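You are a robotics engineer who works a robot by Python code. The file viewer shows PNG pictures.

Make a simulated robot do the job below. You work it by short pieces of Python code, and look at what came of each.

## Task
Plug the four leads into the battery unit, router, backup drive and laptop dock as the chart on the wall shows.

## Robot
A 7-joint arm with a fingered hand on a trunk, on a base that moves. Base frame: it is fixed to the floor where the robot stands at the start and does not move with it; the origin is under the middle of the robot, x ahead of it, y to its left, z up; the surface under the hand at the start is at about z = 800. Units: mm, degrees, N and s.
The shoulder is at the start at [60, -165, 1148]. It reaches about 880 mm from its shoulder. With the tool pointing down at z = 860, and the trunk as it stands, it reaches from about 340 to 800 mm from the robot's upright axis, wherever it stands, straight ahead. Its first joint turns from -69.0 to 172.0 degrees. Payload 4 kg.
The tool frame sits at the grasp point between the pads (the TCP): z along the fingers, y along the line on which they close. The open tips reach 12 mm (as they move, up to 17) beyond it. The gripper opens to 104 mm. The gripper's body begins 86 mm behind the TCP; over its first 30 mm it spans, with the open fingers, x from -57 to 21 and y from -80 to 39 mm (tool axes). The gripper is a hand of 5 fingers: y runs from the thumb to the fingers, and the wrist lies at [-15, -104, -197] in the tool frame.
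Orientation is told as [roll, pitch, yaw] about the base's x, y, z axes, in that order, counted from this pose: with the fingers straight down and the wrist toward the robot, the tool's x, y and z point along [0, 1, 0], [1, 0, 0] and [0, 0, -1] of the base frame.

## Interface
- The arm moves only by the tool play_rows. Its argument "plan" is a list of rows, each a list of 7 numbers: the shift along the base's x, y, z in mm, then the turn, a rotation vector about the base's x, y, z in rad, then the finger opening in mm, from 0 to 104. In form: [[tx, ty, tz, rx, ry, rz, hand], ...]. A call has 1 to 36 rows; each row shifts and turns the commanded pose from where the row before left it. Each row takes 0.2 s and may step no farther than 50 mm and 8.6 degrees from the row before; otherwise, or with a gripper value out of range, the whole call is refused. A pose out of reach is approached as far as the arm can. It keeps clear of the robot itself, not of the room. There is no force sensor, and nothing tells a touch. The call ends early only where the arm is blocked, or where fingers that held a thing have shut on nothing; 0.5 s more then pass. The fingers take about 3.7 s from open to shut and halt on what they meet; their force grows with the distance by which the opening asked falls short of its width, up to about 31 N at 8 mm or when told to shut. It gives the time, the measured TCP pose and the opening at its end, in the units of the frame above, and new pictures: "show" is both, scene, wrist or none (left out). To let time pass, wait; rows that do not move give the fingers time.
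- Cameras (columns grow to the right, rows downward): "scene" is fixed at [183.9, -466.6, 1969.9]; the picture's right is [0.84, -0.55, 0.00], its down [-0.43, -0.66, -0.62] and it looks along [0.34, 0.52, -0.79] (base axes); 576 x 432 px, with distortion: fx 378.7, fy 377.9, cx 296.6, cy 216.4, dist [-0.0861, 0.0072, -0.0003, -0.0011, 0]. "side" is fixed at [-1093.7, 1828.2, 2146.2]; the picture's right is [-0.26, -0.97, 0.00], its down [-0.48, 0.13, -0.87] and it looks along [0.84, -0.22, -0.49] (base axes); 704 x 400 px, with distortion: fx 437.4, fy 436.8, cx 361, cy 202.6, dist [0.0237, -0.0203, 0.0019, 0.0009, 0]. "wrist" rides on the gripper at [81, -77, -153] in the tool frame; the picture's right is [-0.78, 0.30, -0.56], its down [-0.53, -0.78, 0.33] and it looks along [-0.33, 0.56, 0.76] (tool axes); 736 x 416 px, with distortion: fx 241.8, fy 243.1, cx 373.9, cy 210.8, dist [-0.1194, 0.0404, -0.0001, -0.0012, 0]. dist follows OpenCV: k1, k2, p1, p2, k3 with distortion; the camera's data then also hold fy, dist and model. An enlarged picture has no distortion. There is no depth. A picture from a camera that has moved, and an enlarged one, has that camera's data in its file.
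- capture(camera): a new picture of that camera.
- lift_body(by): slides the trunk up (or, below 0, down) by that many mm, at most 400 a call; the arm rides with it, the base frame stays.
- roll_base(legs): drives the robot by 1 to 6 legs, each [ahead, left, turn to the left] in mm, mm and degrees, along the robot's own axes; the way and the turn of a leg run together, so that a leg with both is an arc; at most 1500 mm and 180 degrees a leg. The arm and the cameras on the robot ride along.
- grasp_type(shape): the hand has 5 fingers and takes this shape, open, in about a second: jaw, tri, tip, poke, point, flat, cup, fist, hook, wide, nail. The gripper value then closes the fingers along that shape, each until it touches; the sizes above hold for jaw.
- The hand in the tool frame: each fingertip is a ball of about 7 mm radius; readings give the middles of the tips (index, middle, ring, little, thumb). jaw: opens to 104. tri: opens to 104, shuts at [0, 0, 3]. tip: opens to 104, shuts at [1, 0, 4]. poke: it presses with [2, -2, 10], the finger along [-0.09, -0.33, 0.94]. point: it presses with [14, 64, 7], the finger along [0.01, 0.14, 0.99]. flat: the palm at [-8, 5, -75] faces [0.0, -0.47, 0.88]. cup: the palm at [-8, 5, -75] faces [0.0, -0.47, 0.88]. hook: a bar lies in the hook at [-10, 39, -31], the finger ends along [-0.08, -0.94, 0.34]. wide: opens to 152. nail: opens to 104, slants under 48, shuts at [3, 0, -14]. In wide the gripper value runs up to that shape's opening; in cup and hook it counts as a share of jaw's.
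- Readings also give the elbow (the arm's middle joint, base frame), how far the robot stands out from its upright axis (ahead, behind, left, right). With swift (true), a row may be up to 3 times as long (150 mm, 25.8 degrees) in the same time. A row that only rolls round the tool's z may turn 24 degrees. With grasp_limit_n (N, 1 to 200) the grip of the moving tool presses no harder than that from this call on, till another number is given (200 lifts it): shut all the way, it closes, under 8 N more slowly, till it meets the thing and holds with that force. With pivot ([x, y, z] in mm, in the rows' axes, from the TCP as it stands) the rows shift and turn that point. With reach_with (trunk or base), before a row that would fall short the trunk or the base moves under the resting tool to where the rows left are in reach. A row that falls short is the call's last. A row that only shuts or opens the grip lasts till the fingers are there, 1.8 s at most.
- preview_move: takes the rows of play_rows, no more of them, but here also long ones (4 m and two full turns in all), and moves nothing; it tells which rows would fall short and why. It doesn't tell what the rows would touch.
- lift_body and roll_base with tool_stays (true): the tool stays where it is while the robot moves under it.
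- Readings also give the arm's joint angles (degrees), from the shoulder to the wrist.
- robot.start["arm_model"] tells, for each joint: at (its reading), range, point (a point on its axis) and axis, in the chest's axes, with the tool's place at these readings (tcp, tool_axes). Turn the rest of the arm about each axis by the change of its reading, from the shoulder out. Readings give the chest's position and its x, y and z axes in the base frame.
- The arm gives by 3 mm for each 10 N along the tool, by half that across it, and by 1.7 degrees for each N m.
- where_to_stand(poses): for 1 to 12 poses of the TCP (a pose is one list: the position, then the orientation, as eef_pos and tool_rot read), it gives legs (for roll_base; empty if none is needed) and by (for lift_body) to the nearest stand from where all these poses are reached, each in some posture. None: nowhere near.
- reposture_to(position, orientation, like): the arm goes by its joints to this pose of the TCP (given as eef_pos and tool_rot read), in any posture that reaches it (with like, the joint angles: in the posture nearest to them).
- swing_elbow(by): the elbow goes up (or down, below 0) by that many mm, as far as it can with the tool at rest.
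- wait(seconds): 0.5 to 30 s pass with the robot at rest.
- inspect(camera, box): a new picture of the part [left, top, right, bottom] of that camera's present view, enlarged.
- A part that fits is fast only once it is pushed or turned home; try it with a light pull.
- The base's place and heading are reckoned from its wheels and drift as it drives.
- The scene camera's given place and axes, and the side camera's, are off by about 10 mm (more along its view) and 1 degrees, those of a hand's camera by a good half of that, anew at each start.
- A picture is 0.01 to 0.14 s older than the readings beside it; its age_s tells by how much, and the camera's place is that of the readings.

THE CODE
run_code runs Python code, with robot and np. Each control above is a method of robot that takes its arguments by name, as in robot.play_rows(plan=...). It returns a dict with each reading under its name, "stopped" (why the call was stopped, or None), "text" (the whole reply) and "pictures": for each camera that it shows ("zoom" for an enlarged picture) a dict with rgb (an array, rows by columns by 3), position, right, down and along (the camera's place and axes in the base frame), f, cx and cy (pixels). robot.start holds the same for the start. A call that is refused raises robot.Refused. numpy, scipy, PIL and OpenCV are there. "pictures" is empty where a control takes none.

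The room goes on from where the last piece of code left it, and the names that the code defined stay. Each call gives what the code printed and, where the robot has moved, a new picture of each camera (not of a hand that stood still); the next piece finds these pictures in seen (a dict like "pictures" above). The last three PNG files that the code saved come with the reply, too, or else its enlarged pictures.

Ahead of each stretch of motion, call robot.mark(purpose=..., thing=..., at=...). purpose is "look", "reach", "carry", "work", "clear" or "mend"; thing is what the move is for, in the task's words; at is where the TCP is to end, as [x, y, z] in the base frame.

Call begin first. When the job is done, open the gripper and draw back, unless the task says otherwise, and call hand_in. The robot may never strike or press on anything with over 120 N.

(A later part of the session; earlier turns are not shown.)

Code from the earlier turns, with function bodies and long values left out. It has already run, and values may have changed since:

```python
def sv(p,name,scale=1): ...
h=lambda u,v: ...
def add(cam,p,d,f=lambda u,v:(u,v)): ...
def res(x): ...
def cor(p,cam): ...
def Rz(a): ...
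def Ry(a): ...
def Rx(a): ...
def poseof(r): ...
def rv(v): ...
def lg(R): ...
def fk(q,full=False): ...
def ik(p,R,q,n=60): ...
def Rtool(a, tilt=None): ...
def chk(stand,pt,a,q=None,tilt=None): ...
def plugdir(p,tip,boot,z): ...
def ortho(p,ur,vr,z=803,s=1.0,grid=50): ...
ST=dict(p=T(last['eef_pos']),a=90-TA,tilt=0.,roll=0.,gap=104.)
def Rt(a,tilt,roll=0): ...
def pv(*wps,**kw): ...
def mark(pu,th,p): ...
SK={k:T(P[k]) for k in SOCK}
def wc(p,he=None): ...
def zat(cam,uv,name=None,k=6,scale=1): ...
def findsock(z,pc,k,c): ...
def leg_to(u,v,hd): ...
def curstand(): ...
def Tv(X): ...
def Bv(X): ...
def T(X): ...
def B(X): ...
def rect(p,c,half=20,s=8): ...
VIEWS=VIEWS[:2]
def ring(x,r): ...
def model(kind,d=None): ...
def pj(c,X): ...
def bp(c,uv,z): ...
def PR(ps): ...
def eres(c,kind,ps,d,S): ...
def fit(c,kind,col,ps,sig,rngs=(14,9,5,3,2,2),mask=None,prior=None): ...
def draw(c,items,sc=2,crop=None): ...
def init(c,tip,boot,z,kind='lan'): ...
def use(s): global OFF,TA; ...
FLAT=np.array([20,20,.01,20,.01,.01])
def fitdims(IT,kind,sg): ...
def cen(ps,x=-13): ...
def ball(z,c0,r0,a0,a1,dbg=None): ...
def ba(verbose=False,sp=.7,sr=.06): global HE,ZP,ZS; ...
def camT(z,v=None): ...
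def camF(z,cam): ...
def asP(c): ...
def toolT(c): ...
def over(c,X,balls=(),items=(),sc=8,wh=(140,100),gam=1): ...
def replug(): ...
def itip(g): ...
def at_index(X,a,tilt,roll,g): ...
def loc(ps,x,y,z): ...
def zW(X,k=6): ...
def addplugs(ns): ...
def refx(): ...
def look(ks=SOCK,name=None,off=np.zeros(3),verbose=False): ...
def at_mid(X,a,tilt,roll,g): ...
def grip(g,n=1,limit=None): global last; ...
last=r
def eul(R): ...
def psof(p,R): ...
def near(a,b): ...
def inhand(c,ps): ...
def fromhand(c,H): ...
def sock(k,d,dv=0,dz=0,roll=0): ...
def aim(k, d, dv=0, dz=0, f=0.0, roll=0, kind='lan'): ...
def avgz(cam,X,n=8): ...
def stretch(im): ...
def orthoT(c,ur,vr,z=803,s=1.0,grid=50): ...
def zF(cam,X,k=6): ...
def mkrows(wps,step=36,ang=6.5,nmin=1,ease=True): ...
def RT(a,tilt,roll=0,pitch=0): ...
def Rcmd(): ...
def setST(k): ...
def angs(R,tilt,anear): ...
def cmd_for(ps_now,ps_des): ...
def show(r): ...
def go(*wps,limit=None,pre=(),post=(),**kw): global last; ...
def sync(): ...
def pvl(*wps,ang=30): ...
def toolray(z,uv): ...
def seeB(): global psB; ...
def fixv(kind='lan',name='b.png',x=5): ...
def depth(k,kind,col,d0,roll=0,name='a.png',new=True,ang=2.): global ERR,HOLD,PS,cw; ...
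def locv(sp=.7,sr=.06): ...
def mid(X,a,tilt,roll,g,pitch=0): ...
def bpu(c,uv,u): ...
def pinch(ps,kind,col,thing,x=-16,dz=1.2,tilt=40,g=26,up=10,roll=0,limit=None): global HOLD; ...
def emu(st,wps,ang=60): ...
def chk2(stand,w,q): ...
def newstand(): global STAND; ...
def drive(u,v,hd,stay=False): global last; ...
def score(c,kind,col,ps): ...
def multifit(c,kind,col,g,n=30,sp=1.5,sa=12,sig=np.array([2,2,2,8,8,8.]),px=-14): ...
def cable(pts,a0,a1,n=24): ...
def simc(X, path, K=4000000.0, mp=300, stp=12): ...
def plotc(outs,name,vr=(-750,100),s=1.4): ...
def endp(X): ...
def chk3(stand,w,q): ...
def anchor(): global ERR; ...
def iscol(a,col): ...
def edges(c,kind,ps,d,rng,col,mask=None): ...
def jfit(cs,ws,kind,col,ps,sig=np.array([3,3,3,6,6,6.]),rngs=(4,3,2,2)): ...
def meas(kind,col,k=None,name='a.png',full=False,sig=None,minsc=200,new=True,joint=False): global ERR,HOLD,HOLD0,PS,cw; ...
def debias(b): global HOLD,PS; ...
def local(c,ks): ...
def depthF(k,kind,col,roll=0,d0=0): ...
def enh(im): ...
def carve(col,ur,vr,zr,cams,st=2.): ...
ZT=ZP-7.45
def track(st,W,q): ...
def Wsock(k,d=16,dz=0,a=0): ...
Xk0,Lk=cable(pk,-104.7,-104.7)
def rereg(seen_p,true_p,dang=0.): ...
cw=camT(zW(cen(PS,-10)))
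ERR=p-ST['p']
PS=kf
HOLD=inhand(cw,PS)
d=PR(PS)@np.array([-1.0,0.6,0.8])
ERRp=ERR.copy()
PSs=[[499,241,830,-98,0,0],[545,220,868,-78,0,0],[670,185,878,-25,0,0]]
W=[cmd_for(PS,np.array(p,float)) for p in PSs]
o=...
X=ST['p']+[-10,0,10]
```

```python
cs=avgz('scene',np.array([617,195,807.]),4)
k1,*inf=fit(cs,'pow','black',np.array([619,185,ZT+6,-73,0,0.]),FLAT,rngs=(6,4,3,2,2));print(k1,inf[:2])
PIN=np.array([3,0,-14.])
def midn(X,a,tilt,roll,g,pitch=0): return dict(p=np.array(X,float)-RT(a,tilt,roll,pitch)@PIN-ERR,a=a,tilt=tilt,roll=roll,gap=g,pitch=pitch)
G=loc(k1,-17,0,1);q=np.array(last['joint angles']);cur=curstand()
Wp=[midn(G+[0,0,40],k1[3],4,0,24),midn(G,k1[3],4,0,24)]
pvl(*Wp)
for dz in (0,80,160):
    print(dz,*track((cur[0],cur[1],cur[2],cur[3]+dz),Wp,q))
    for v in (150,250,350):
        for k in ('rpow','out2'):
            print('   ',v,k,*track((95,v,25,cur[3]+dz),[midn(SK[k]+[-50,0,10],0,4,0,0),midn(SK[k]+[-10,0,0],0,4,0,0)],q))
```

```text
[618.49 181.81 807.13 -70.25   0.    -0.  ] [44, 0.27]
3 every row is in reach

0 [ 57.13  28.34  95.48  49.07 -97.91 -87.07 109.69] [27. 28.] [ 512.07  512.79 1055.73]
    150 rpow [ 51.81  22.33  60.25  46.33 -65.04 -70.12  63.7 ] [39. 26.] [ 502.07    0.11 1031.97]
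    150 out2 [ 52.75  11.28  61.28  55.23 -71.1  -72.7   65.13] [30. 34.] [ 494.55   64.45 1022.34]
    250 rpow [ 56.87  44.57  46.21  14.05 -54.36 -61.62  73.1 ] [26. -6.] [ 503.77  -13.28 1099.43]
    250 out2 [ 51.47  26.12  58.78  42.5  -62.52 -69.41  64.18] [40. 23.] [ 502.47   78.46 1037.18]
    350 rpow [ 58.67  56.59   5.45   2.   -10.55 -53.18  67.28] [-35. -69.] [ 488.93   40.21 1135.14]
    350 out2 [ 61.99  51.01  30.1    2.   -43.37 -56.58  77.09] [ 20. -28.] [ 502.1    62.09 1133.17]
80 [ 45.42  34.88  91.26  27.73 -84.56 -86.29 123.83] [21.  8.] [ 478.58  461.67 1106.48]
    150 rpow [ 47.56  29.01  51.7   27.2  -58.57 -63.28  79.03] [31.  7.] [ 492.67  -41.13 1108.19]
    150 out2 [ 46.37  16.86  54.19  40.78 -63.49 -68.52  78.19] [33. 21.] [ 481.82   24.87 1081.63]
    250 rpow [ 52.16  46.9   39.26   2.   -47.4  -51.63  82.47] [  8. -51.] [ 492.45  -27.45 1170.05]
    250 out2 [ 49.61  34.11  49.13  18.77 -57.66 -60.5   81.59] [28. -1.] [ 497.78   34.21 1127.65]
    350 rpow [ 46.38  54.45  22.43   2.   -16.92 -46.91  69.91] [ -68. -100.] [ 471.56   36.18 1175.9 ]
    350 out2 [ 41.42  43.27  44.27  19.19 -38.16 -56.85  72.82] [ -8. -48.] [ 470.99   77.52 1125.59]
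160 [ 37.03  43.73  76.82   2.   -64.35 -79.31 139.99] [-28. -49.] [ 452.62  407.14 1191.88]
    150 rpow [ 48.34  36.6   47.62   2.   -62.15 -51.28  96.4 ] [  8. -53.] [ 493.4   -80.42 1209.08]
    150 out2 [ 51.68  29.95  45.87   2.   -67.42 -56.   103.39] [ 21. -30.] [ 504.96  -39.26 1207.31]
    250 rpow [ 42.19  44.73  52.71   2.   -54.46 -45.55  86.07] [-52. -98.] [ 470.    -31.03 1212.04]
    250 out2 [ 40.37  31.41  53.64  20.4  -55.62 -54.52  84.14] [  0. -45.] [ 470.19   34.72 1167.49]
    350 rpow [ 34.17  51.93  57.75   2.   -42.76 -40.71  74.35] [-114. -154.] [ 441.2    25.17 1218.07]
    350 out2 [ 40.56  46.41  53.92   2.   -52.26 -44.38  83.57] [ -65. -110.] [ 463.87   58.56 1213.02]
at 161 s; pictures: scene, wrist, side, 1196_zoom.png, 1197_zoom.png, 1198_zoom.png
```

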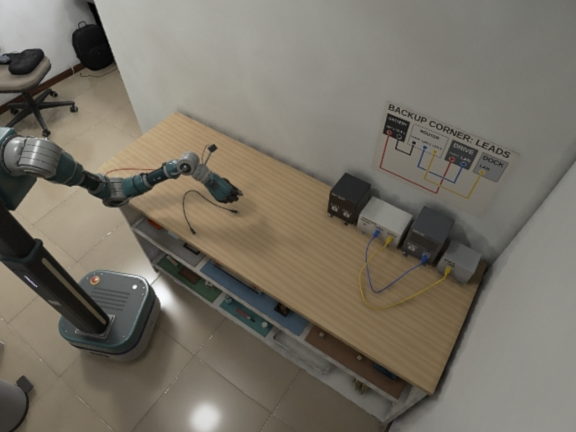

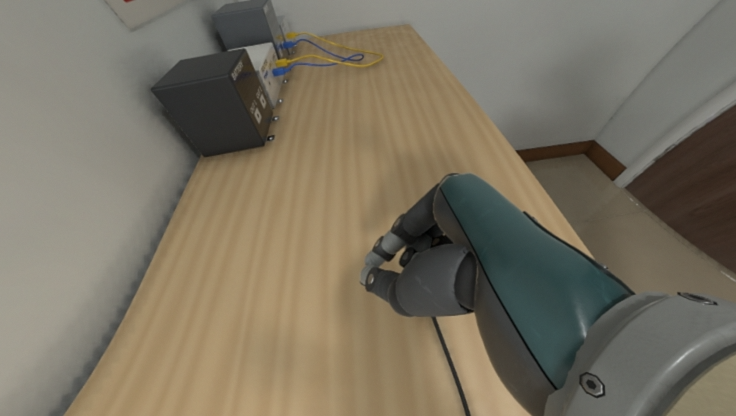

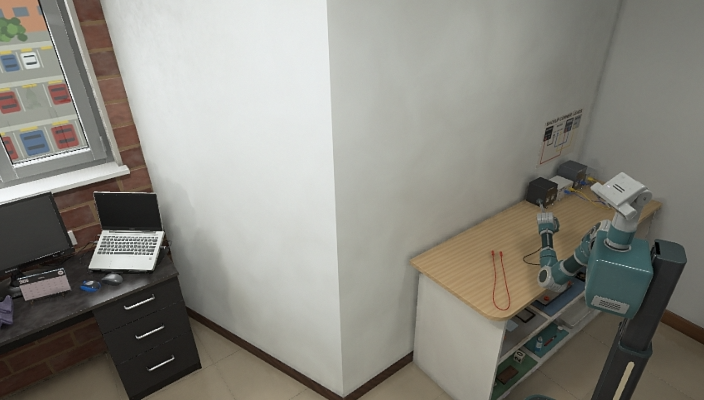

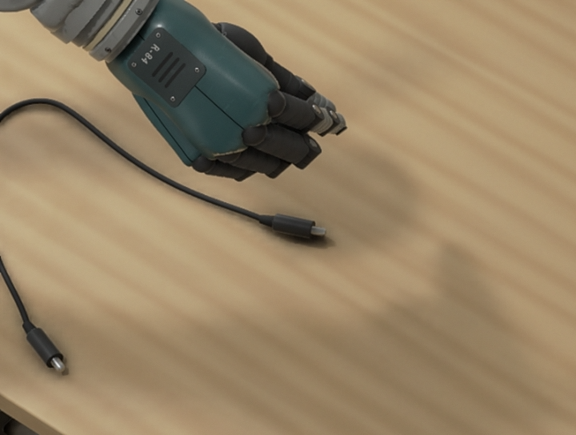

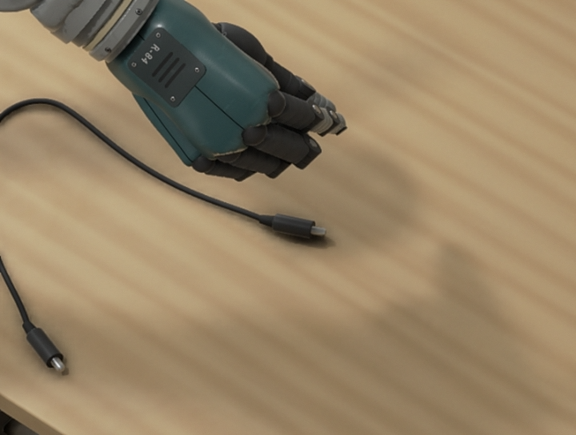

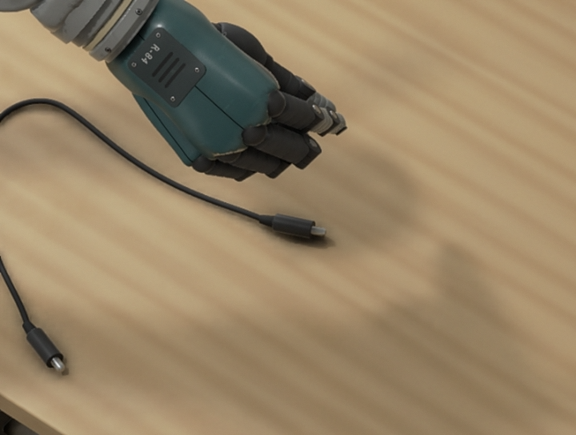

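```python
w=midn(G+[0,0,26],k1[3],2,0,24)
mark('mend','black lead, first plug (pick it up again)',midn(G,k1[3],2,0,24)['p'])
last=robot.grasp_type(shape='nail');ST['gap']=104;print(last['fingertips'])
go(w,step=20,ang=5.5,nmin=14,limit=20)
print(last['fingertips'])
cw=camT(zW(cen(k1,-10)+[0,0,10],k=4));p,R=toolT(cw);ERR=p-ST['p'];print('ERR',ERR)
sv(draw(cw,[('pow',k1)],2),'a.png')
X=G+[0,0,30]
sv(np.hstack([over(avgz('scene',X,4),X,sc=6,wh=(150,150),gam=.8),over(avgz('side',X,4),X,sc=6,wh=(150,150),gam=.8)]),'b.png')
```

```text
[[-0.1, 56.5, 2.7], [-8.1, -3.8, -47.9], [-24.7, -6.9, -56.0], [-36.1, -8.8, -62.0], [-0.5, -58.2, 0.9]]
t 165.6 stop None | tcpT [613.52 201.42 821.  ] err [1.62 1.24 0.97] rerr [ 0.12  0.26 -0.23] gap 28.2 
  q [45.5, 28.5, 73.6, 54.6, -72.4, -103.9, 105.5] elbow [ 487.  497. 1016.] chest z 1214.1 tips [1.6, 19.7, -13.7] [1.9, -23.4, -14.9]
[[1.6, 19.7, -13.7], [-8.8, -3.6, -47.9], [-24.7, -6.9, -56.0], [-35.9, -9.0, -61.9], [1.9, -23.4, -14.9]]
ERR [0.05 0.61 1.28]
at 166 s; pictures: scene, wrist, side, a.png, b.png
```

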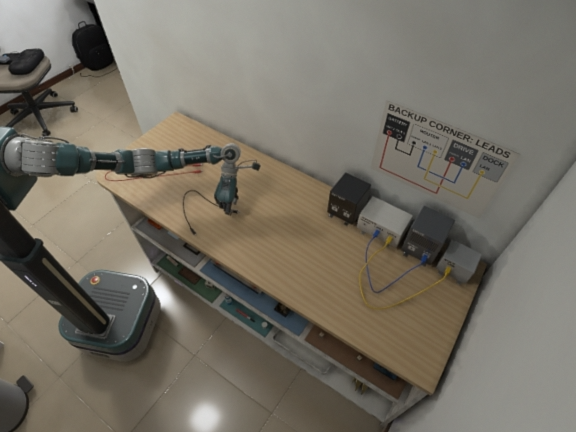

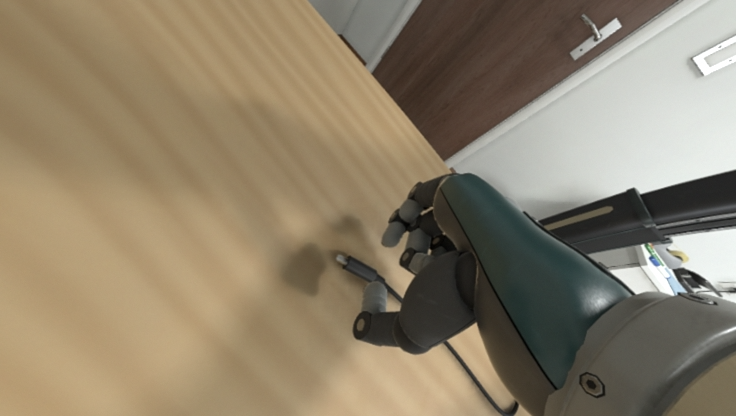

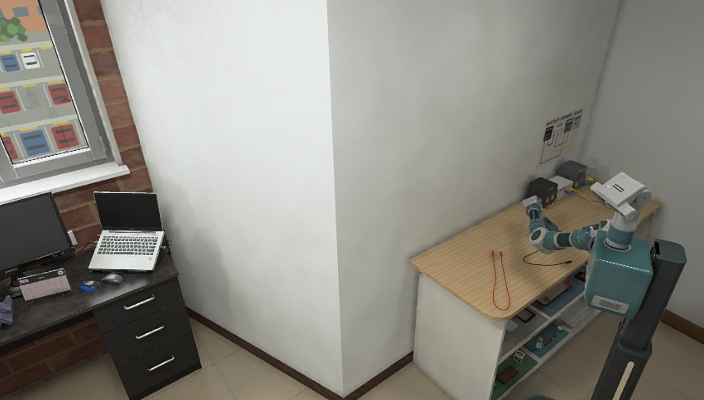

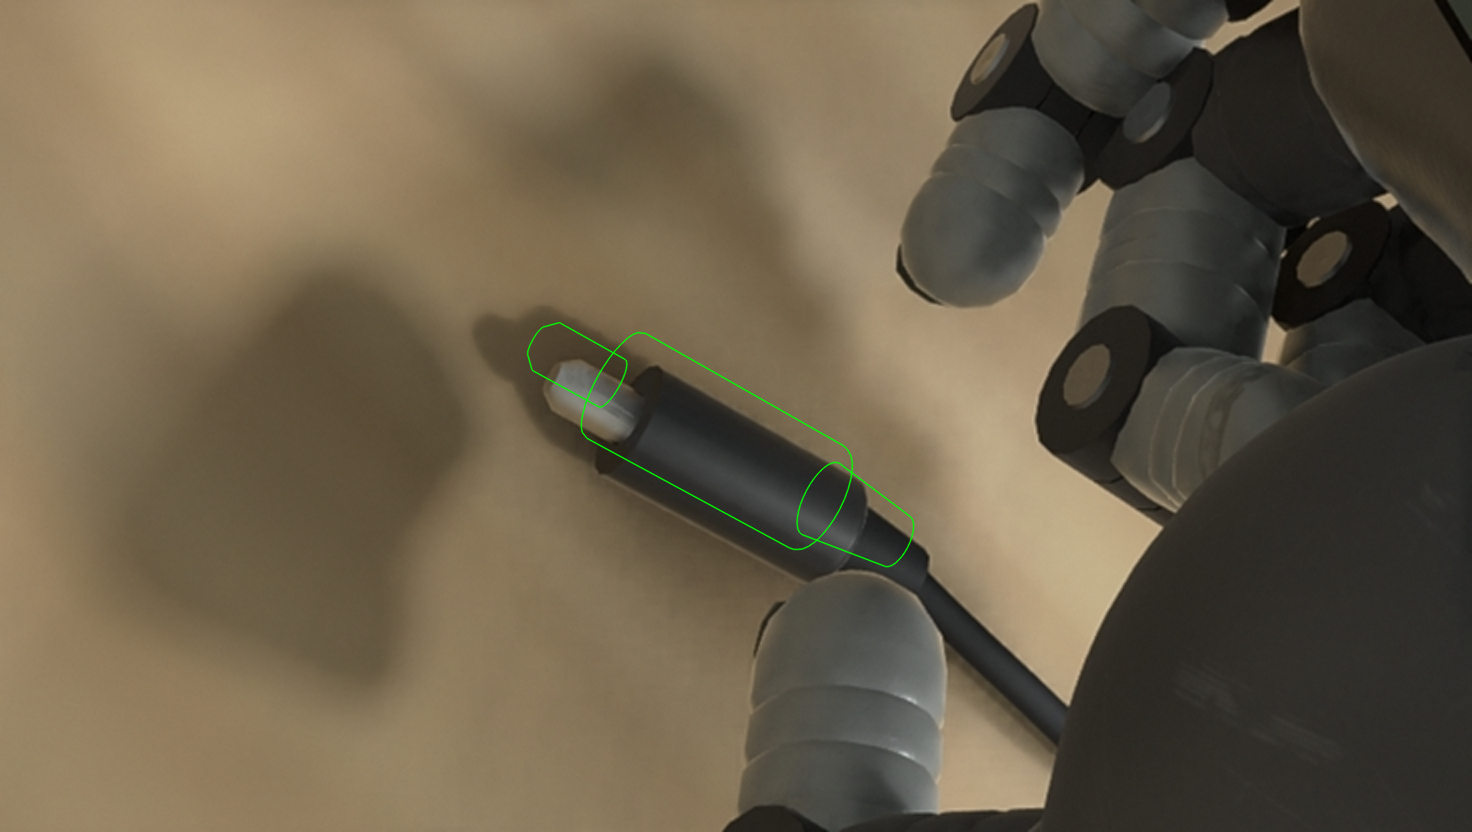

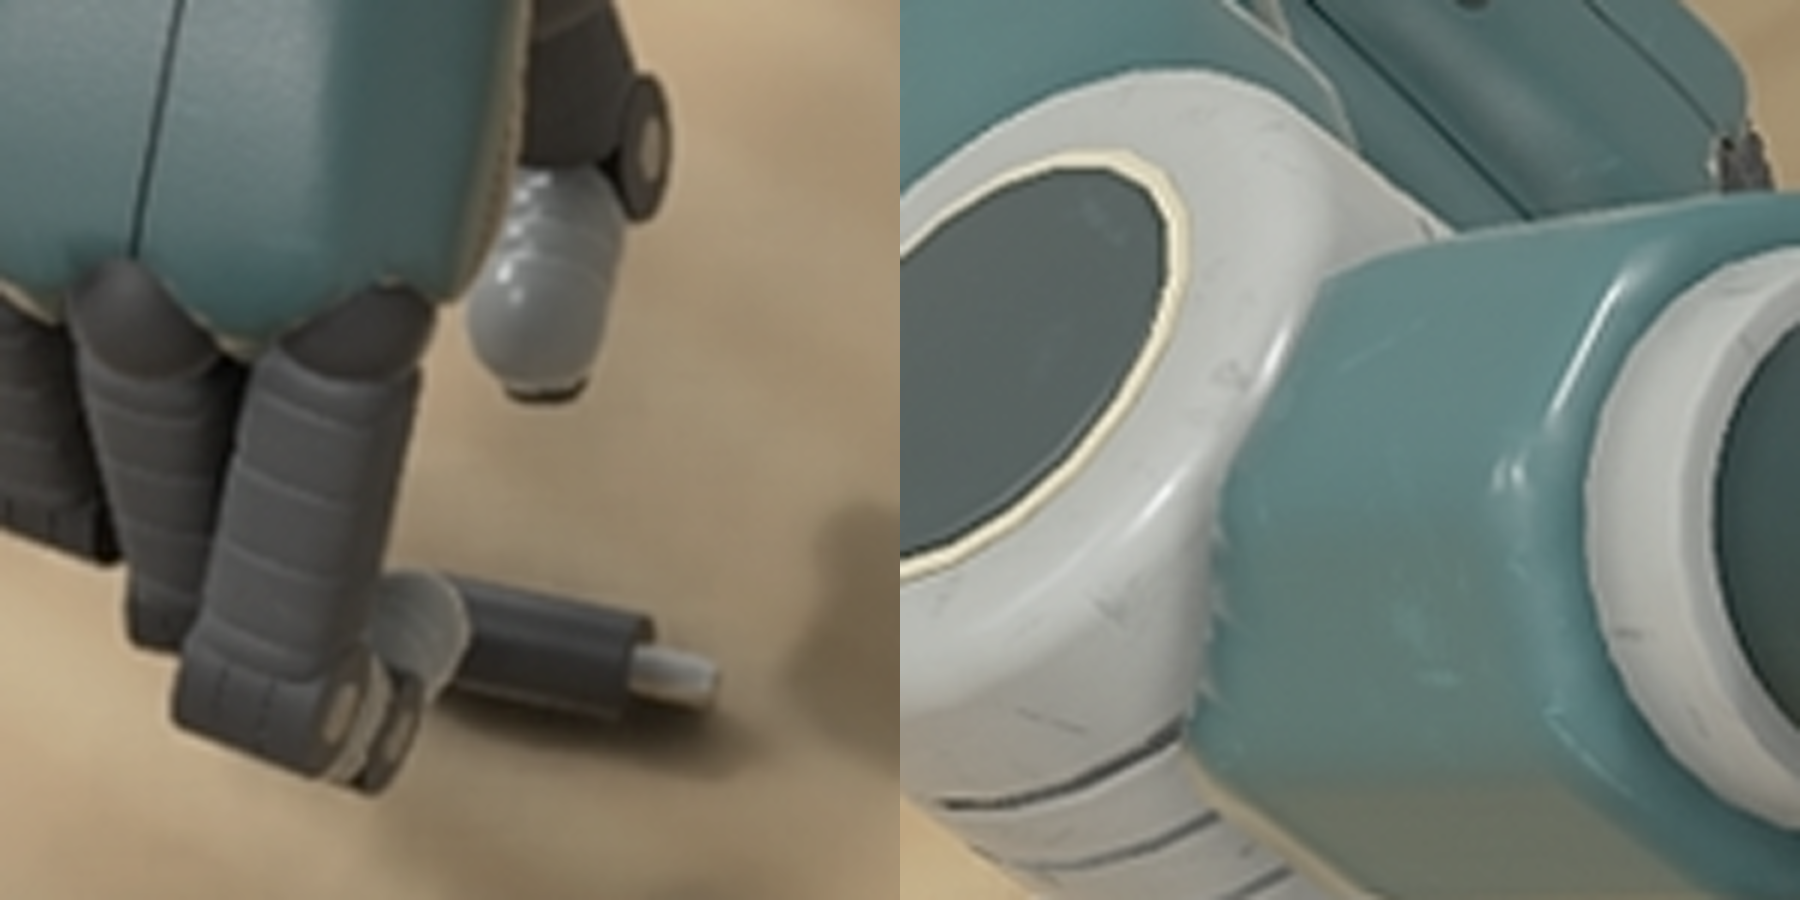

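```python
ca=avgz('wrist',cen(k1,-10),3)
g=init(cw,np.array([548,380])/2,np.array([922,572])/2,ZT+6,'pow')
k1w,*inf=fit(ca,'pow','black',g,FLAT,rngs=(14,8,5,3,2,2));print(k1w,inf,k1)
kf,*inf=fit(ca,'pow','black',k1w,np.array([3,3,3,5,.01,.01]),rngs=(3,2,2));print(kf,inf)
cs=avgz('scene',X,3);cw2=camT(zW(p+R@[5,-25,-25],k=3))
p,R=toolT(ca);dd=k1[:3]-k1w[:3]
pts=[(p+R@np.array(t,float),r_) for t,r_ in [([2,-22,-14.5],7),([2,20,-14],7),([17,-45,-22],2),([24,-45,-22],1),([17,-45,-30],3)]]
sv(np.hstack([over(cs,X+[0,0,20],balls=[(b+dd,r_) for b,r_ in pts],sc=4,wh=(200,208),gam=.8),over(cw2,p+R@[5,-25,-25],balls=pts,sc=2,wh=(500,416),gam=.8)]),'a.png')
```

```text
[619.79 185.4  807.12 -70.09   0.    -0.  ] [239, 0.47, array([0.02, 0.02, 0.01, 0.05, 0.01, 0.01])] [618.49 181.81 807.13 -70.25   0.    -0.  ]
[619.12 185.66 805.72 -69.97   0.    -0.  ] [240, 0.25, array([0.08, 0.04, 0.16, 0.05, 0.01, 0.01])]
at 166 s; pictures: a.png
```

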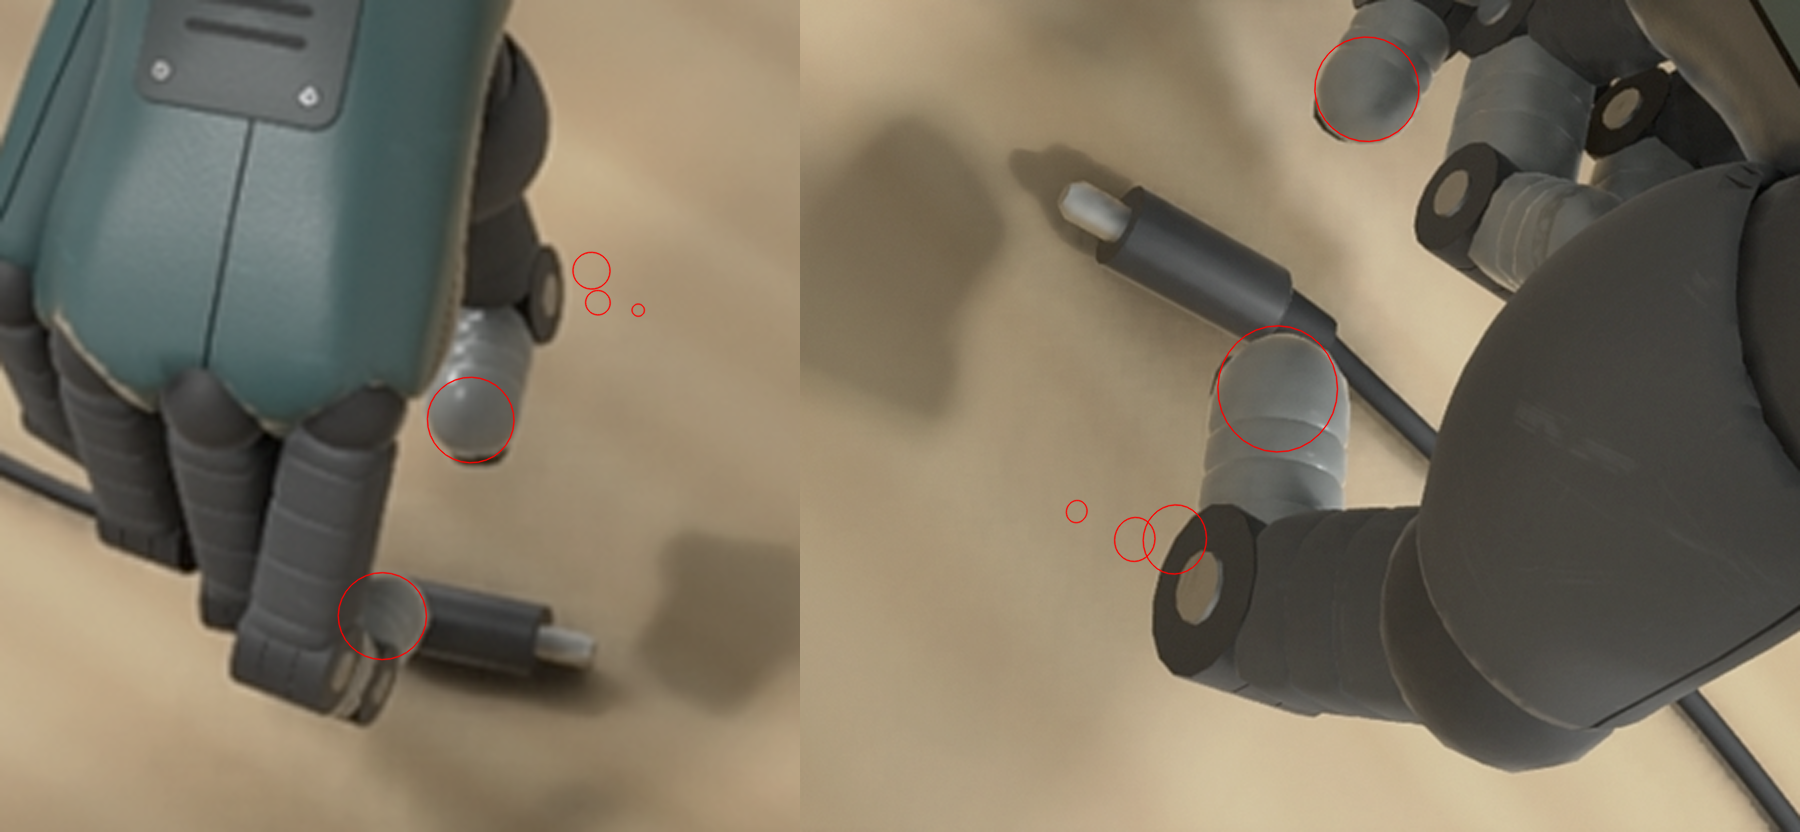

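```python
PIN=np.array([2.4,-0.6,-14.3])
def pin(): print('  pinch in plug',(PIN-HOLD[0])@HOLD[1],'tips',last['fingertips'][0],last['fingertips'][4],'mid z',last['fingertips'][1][2])
G=loc(kf,-18,0,0.3);W=[midn(G+[0,0,8],kf[3],2,0,22),midn(G,kf[3],2,0,22)]
mark('mend','black lead, first plug (pick it up again)',W[-1]['p'])
go(*W,step=10)
go(dict(p=ST['p']),post=[0,0],limit=6)
Rw=Rcmd();HOLD=((kf[:3]-ST['p']-ERR)@Rw,Rw.T@PR(kf))
meas('pow','black',minsc=100);pin();fixv('pow',x=-10)
```

```text
t 167.0 stop None | tcpT [611.19 204.02 791.6 ] err [-0.5   0.48  1.24] rerr [ 0.03  0.22 -0.2 ] gap 22.1 
  q [43.8, 28.0, 74.9, 51.8, -71.1, -101.3, 108.5] elbow [ 479.  495. 1006.] chest z 1214.0 tips [3.0, 18.4, -13.6] [3.4, -19.0, -15.4]
t 168.9 stop None | tcpT [611.65 205.02 792.4 ] err [-0.04  1.48  2.04] rerr [-0.01  0.32 -0.2 ] gap 8.6 
  q [43.7, 28.0, 74.9, 51.7, -71.1, -101.3, 108.5] elbow [ 479.  495. 1006.] chest z 1213.9 tips [4.0, 9.8, -14.3] [3.0, -13.4, -15.9]

plug [617.84 185.36 802.38 -71.03  -4.    -0.06] score 216 [0.26, array([0.14, 0.04, 0.25, 0.16, 0.31, 0.01])] 
  moved in hand [-1.02 -0.32 -4.06 -0.98 -3.99  0.  ] ERR [-0.2   0.64  2.01]
  pinch in plug [-18.23   0.76   3.1 ] tips [4.0, 9.8, -14.3] [3.0, -13.4, -15.9] mid z -52.8
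at 169 s; pictures: scene, wrist, side, a.png, b.png
```

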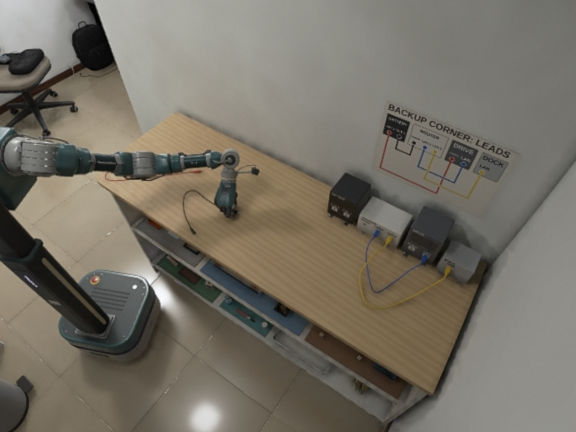

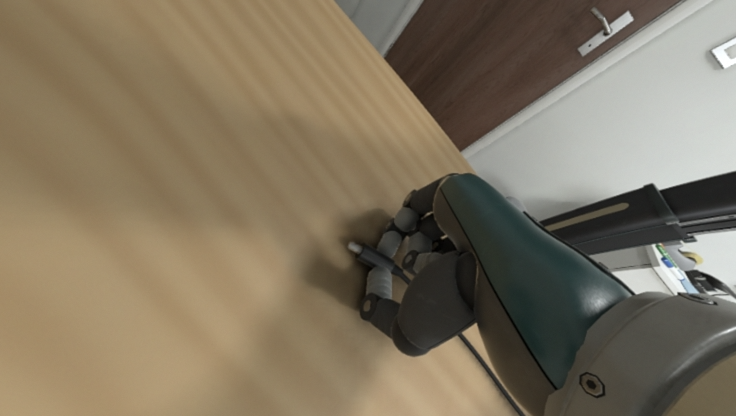

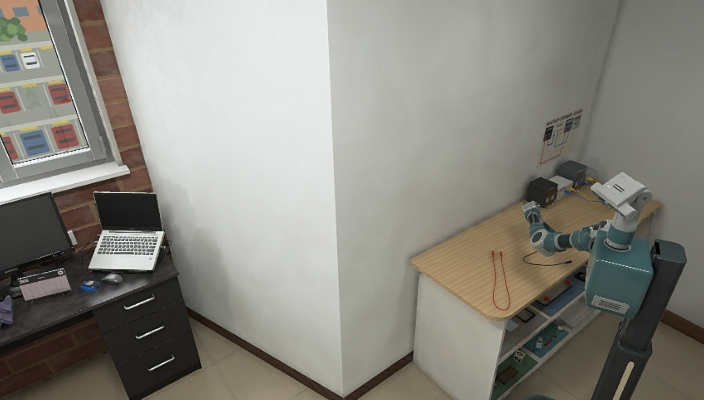

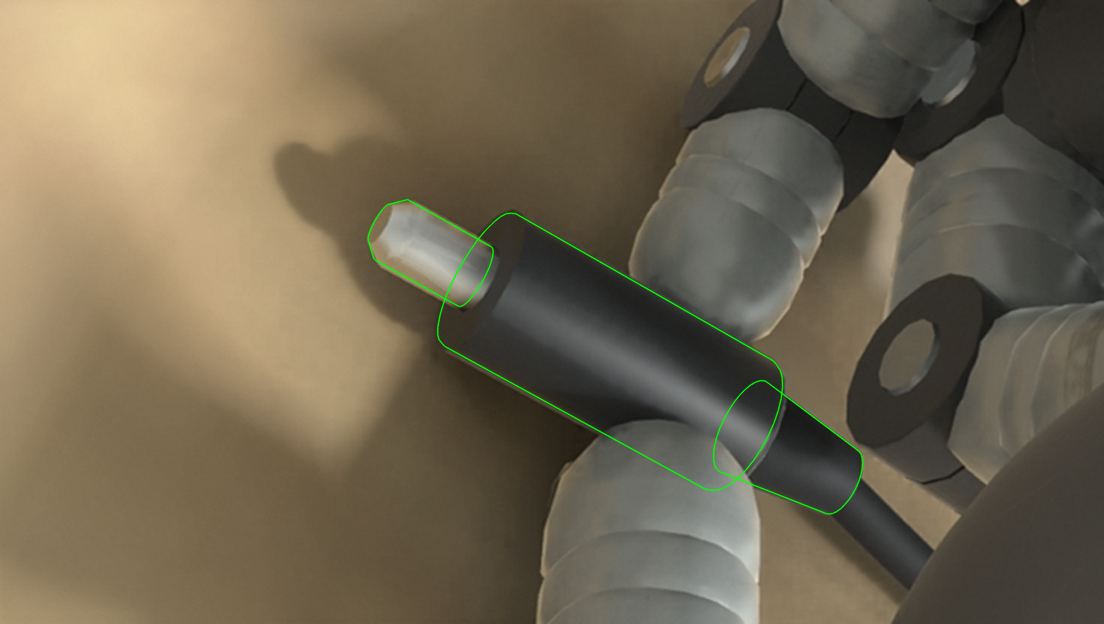

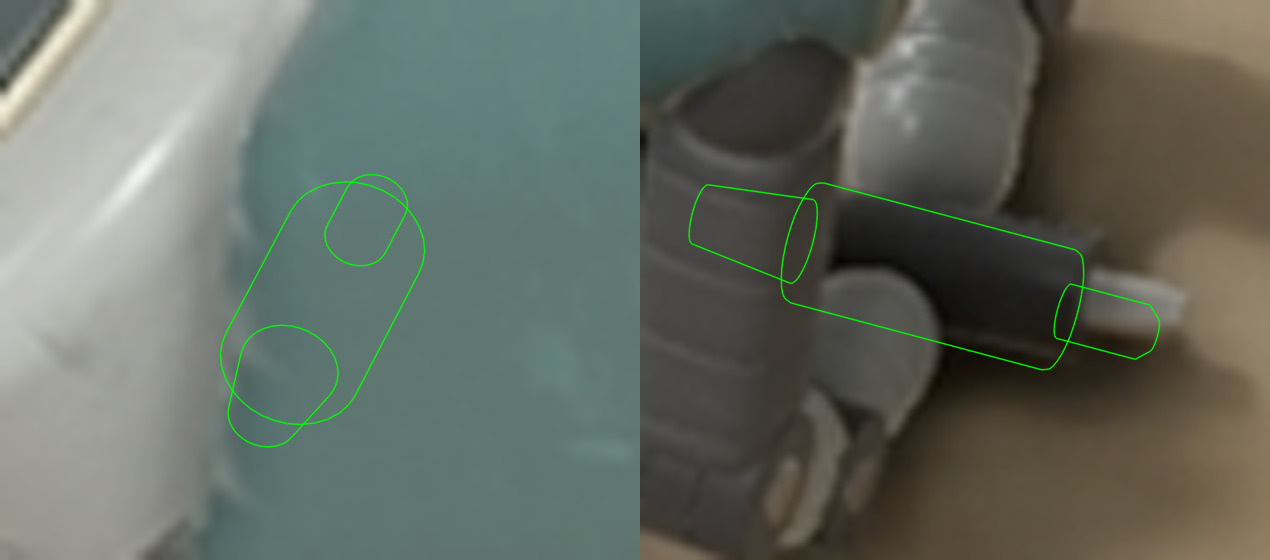

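```python
g=PS.copy();g[4]=0
k2_,*inf=fit(avgz('wrist',cen(PS,-8),3),'pow','black',g,np.array([3,3,3,5,.01,.01]),rngs=(8,5,3,2,2));print(k2_,inf);PS=k2_;HOLD=inhand(cw,PS);pin()
w=dict(p=ST['p']+[2,0,24])
mark('carry','black lead plug to router POWER',w['p'])
go(w,step=8,limit=9)
meas('pow','black',minsc=100);pin();fixv('pow',x=-10)
```

```text
[618.09 186.06 803.28 -69.11  -0.    -0.06] [246, 0.3, array([0.09, 0.04, 0.14, 0.04, 0.01, 0.01])]
  pinch in plug [-17.37   0.87   3.46] tips [4.0, 9.8, -14.3] [3.0, -13.4, -15.9] mid z -52.8
t 170.2 stop None | tcpT [614.2  203.63 815.6 ] err [0.51 0.09 1.24] rerr [ 0.12  0.26 -0.1 ] gap 7.0 
  q [45.0, 28.0, 73.4, 54.3, -71.9, -103.5, 106.0] elbow [ 481.  497. 1011.] chest z 1214.0 tips [4.6, 9.2, -14.5] [3.3, -11.4, -16.0]

plug [621.11 184.91 824.64 -70.4   -1.58  -0.17] score 187 [0.5, array([0.19, 0.06, 0.33, 0.17, 0.36, 0.01])] 
  moved in hand [-0.26 -0.14 -0.93 -1.55 -1.43  0.  ] ERR [ 0.96 -0.38  0.36]
  pinch in plug [-17.54   0.69   3.96] tips [4.6, 9.2, -14.5] [3.3, -11.4, -16.0] mid z -58.0
at 170 s; pictures: scene, wrist, side, a.png, b.png
```

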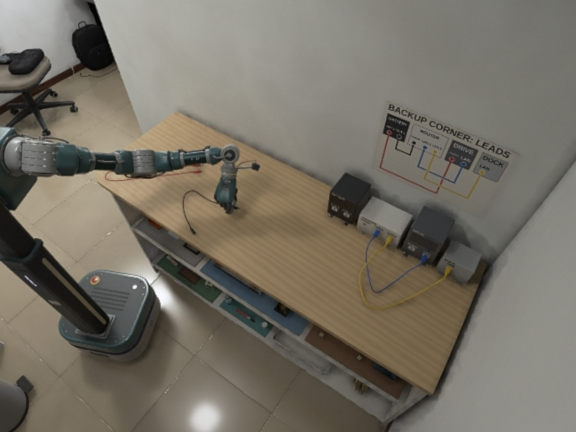

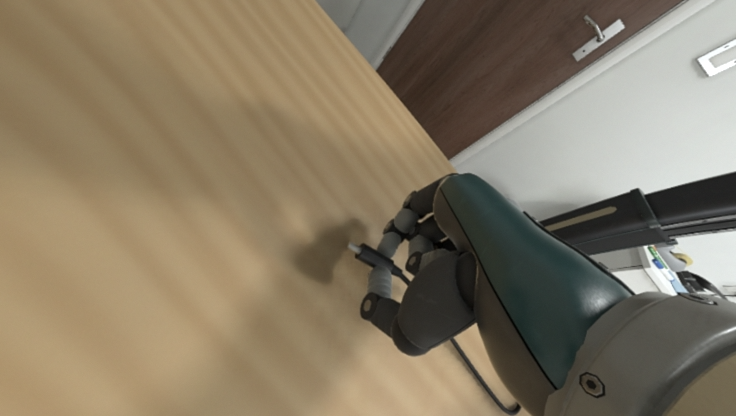

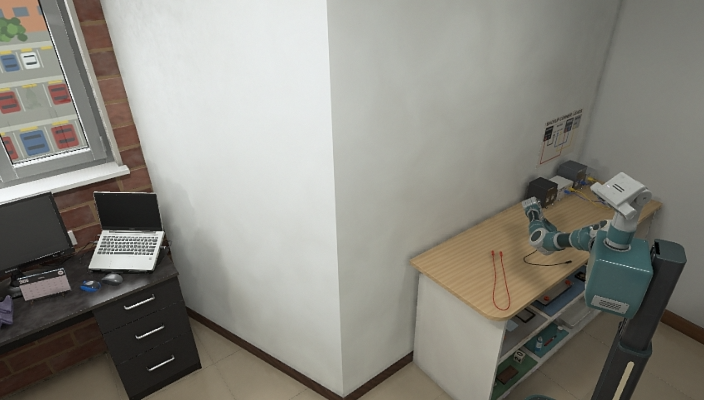

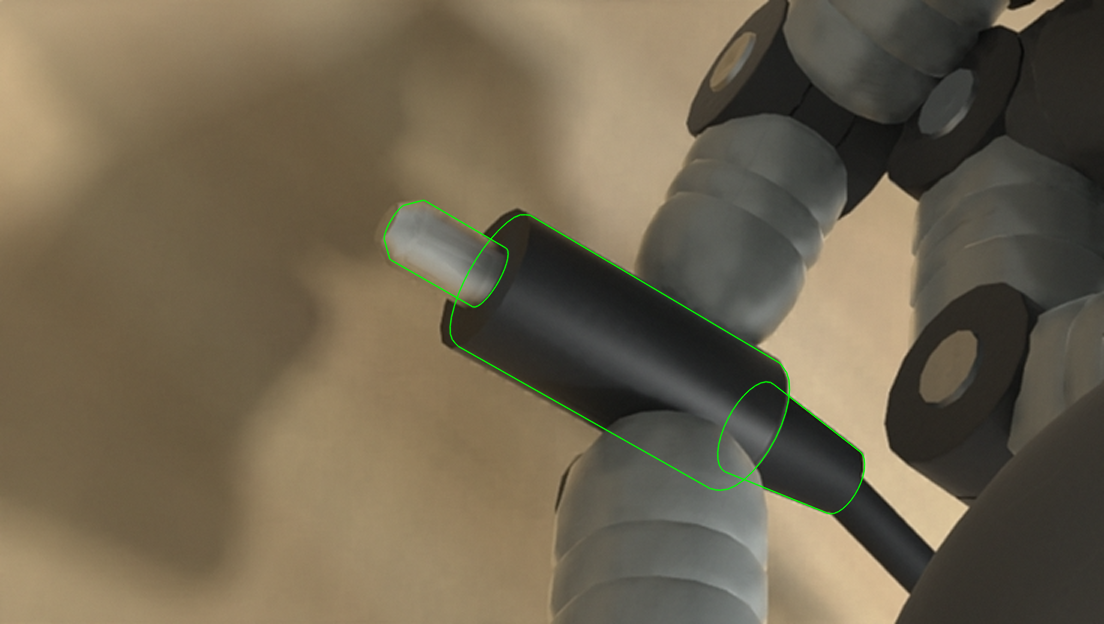

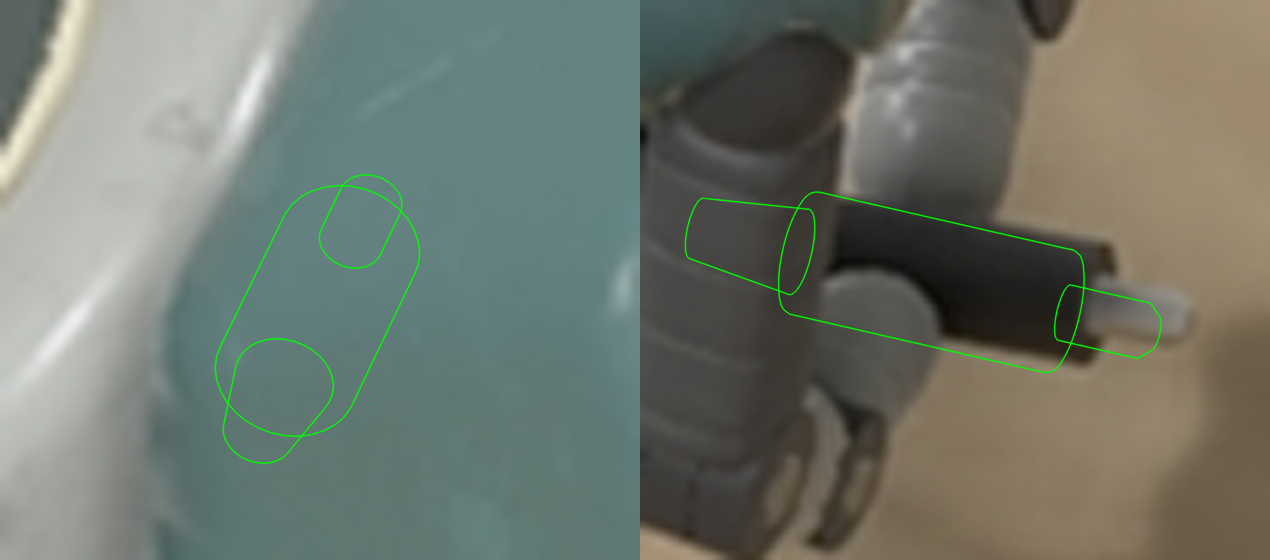

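```python
q=np.array(last['joint angles'])
for v in (140,170,200):
    print(v,*track((95,v,25,1214),[midn([640,-300,858],-55,2,0,0),midn(SK['rpow']+[-50,0,5],0,2,0,0),midn(SK['rpow']+[-10,0,0],0,2,0,0),midn([660,-100,880],55,2,0,0),midn([525,40,808],115,2,0,0),midn([650,-60,860],60,2,0,0),midn(SK['out2']+[-10,0,0],0,5,0,0)],q))
w=cmd_for(PS,np.r_[642,205,856,-52,PS[4],0])
mark('carry','black lead plug to router POWER',SK['rpow']+[-20,0,-14])
go(w,step=16,ang=5)
meas('pow','black',minsc=100);pin();fixv('pow',x=-10)
```

```text
140 [ 45.51  14.38  47.01  57.04 -56.56 -80.05  69.56] [31. 35. 25. 20. 15. 25. 35.] [476.84  29.68 996.86]
170 [ 44.68  18.51  46.03  54.6  -52.95 -79.3   69.02] [31. 38. 20. 18. 16. 26. 35.] [478.81  35.24 999.21]
200 [ 44.01  22.89  44.7   51.38 -49.18 -78.29  68.88] [30. 33. 12. 17. 18. 27. 31.] [ 480.34   39.9  1004.02]
t 171.5 stop None | tcpT [630.01 222.57 847.6 ] err [0.83 1.9  1.89] rerr [-0.01  0.33 -0.1 ] gap 7.0 
  q [42.9, 21.3, 67.4, 68.3, -70.5, -100.7, 86.4] elbow [476. 535. 992.] chest z 1214.0 tips [4.6, 9.2, -14.5] [3.3, -11.4, -16.0]

plug [643.7  204.37 860.95 -50.55   1.16  -0.05] score 190 [0.2, array([0.22, 0.02, 0.35, 0.16, 0.31, 0.01])] 
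  moved in hand [ 3.56 -0.31  4.98  1.54  2.73 -0.  ] ERR [-0.87 -0.69  0.32]
  pinch in plug [-19.9   -1.39  -0.14] tips [4.6, 9.2, -14.5] [3.3, -11.4, -16.0] mid z -58.0
at 172 s; pictures: scene, wrist, side, a.png, b.png
```

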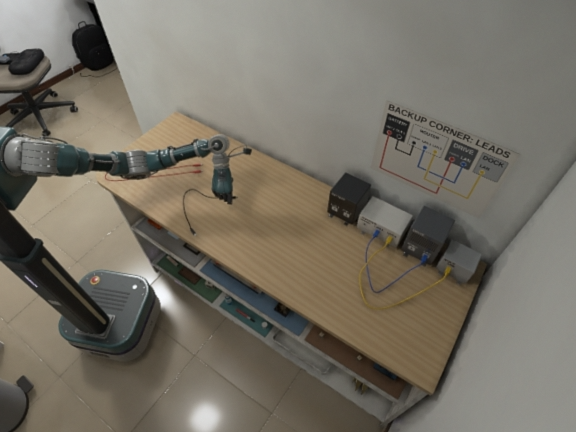

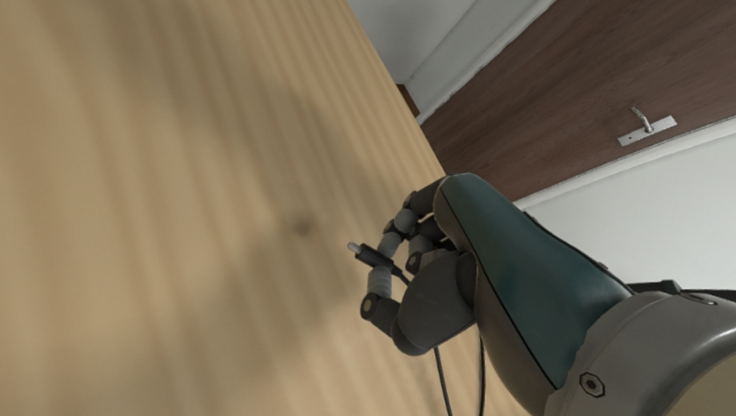

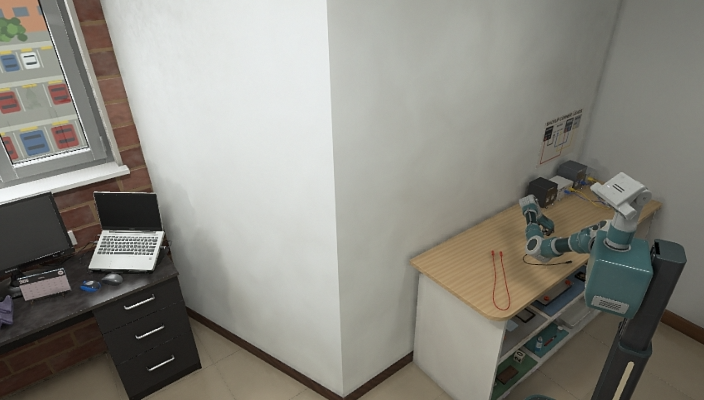

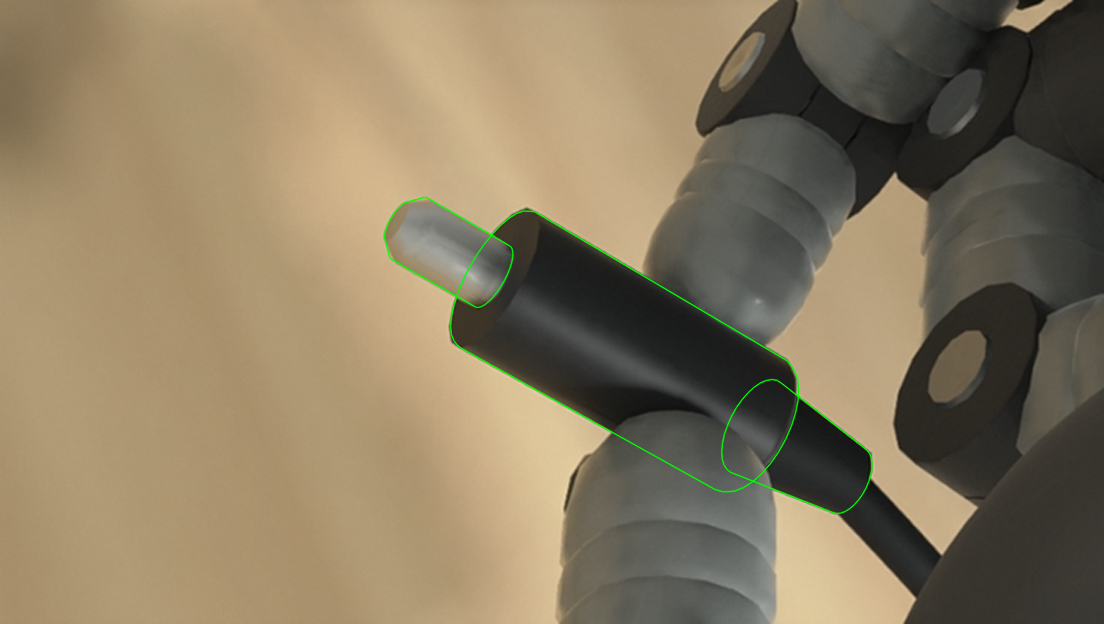

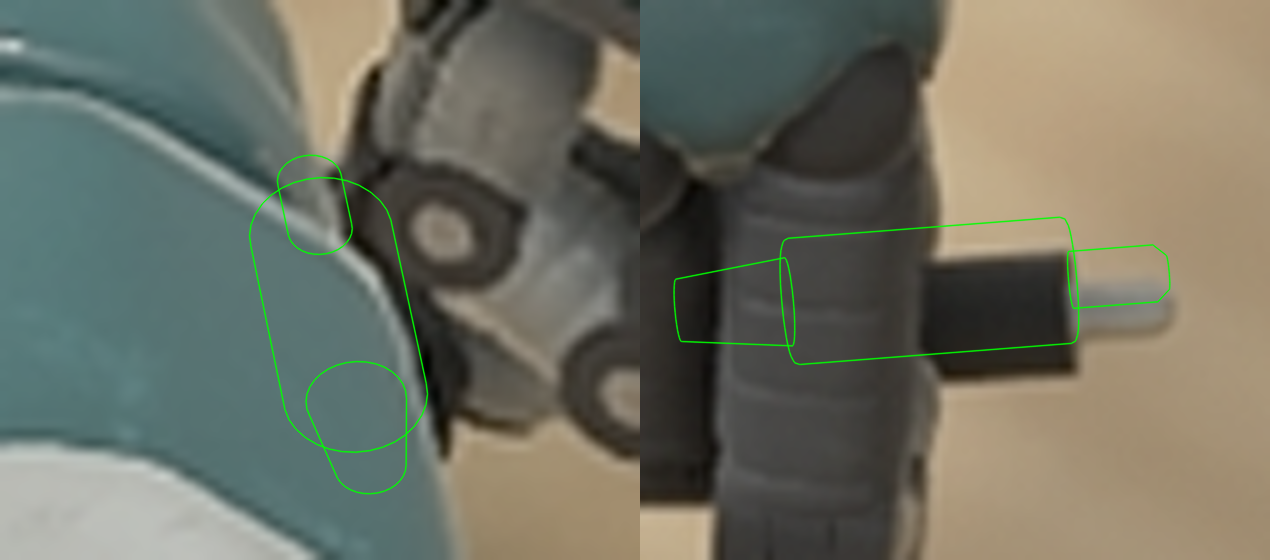

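```python
drive(96,182,25.)
VIEWS.append(look(name='b.png'))
sv(orthoT(zF('scene',[600,-80,810],k=2.6),(380,840),(-450,300),z=805,s=2),'a.png')
```

```text
t 175.2 stop None | tcpT [ 627.16 -279.42  845.6 ] err [ 1.9   7.19 -0.11] rerr [0.06 0.26 0.1 ] gap 7.0 
  q [43.0, 21.2, 67.4, 68.4, -70.5, -100.7, 86.5] elbow [473.  31. 992.] chest z 1214.0 tips [4.0, 9.9, -14.2] [3.3, -11.4, -16.0]
stand [  94.77  190.49   24.82 1214.  ]

Traceback (most recent call last):
  File "code125", line 2, in <module>
    VIEWS.append(look(name='b.png'))
                 ~~~~^^^^^^^^^^^^^^
  File "code30", line 15, in look
    if name: sv(np.vstack([np.hstack(ims[i:i+4]) for i in range(0,len(ims),4)]),name)
                ~~~~~~~~~^^^^^^^^^^^^^^^^^^^^^^^^^^^^^^^^^^^^^^^^^^^^^^^^^^^^^^
ValueError: need at least one array to concatenate
at 175 s; pictures: scene, wrist, side
```

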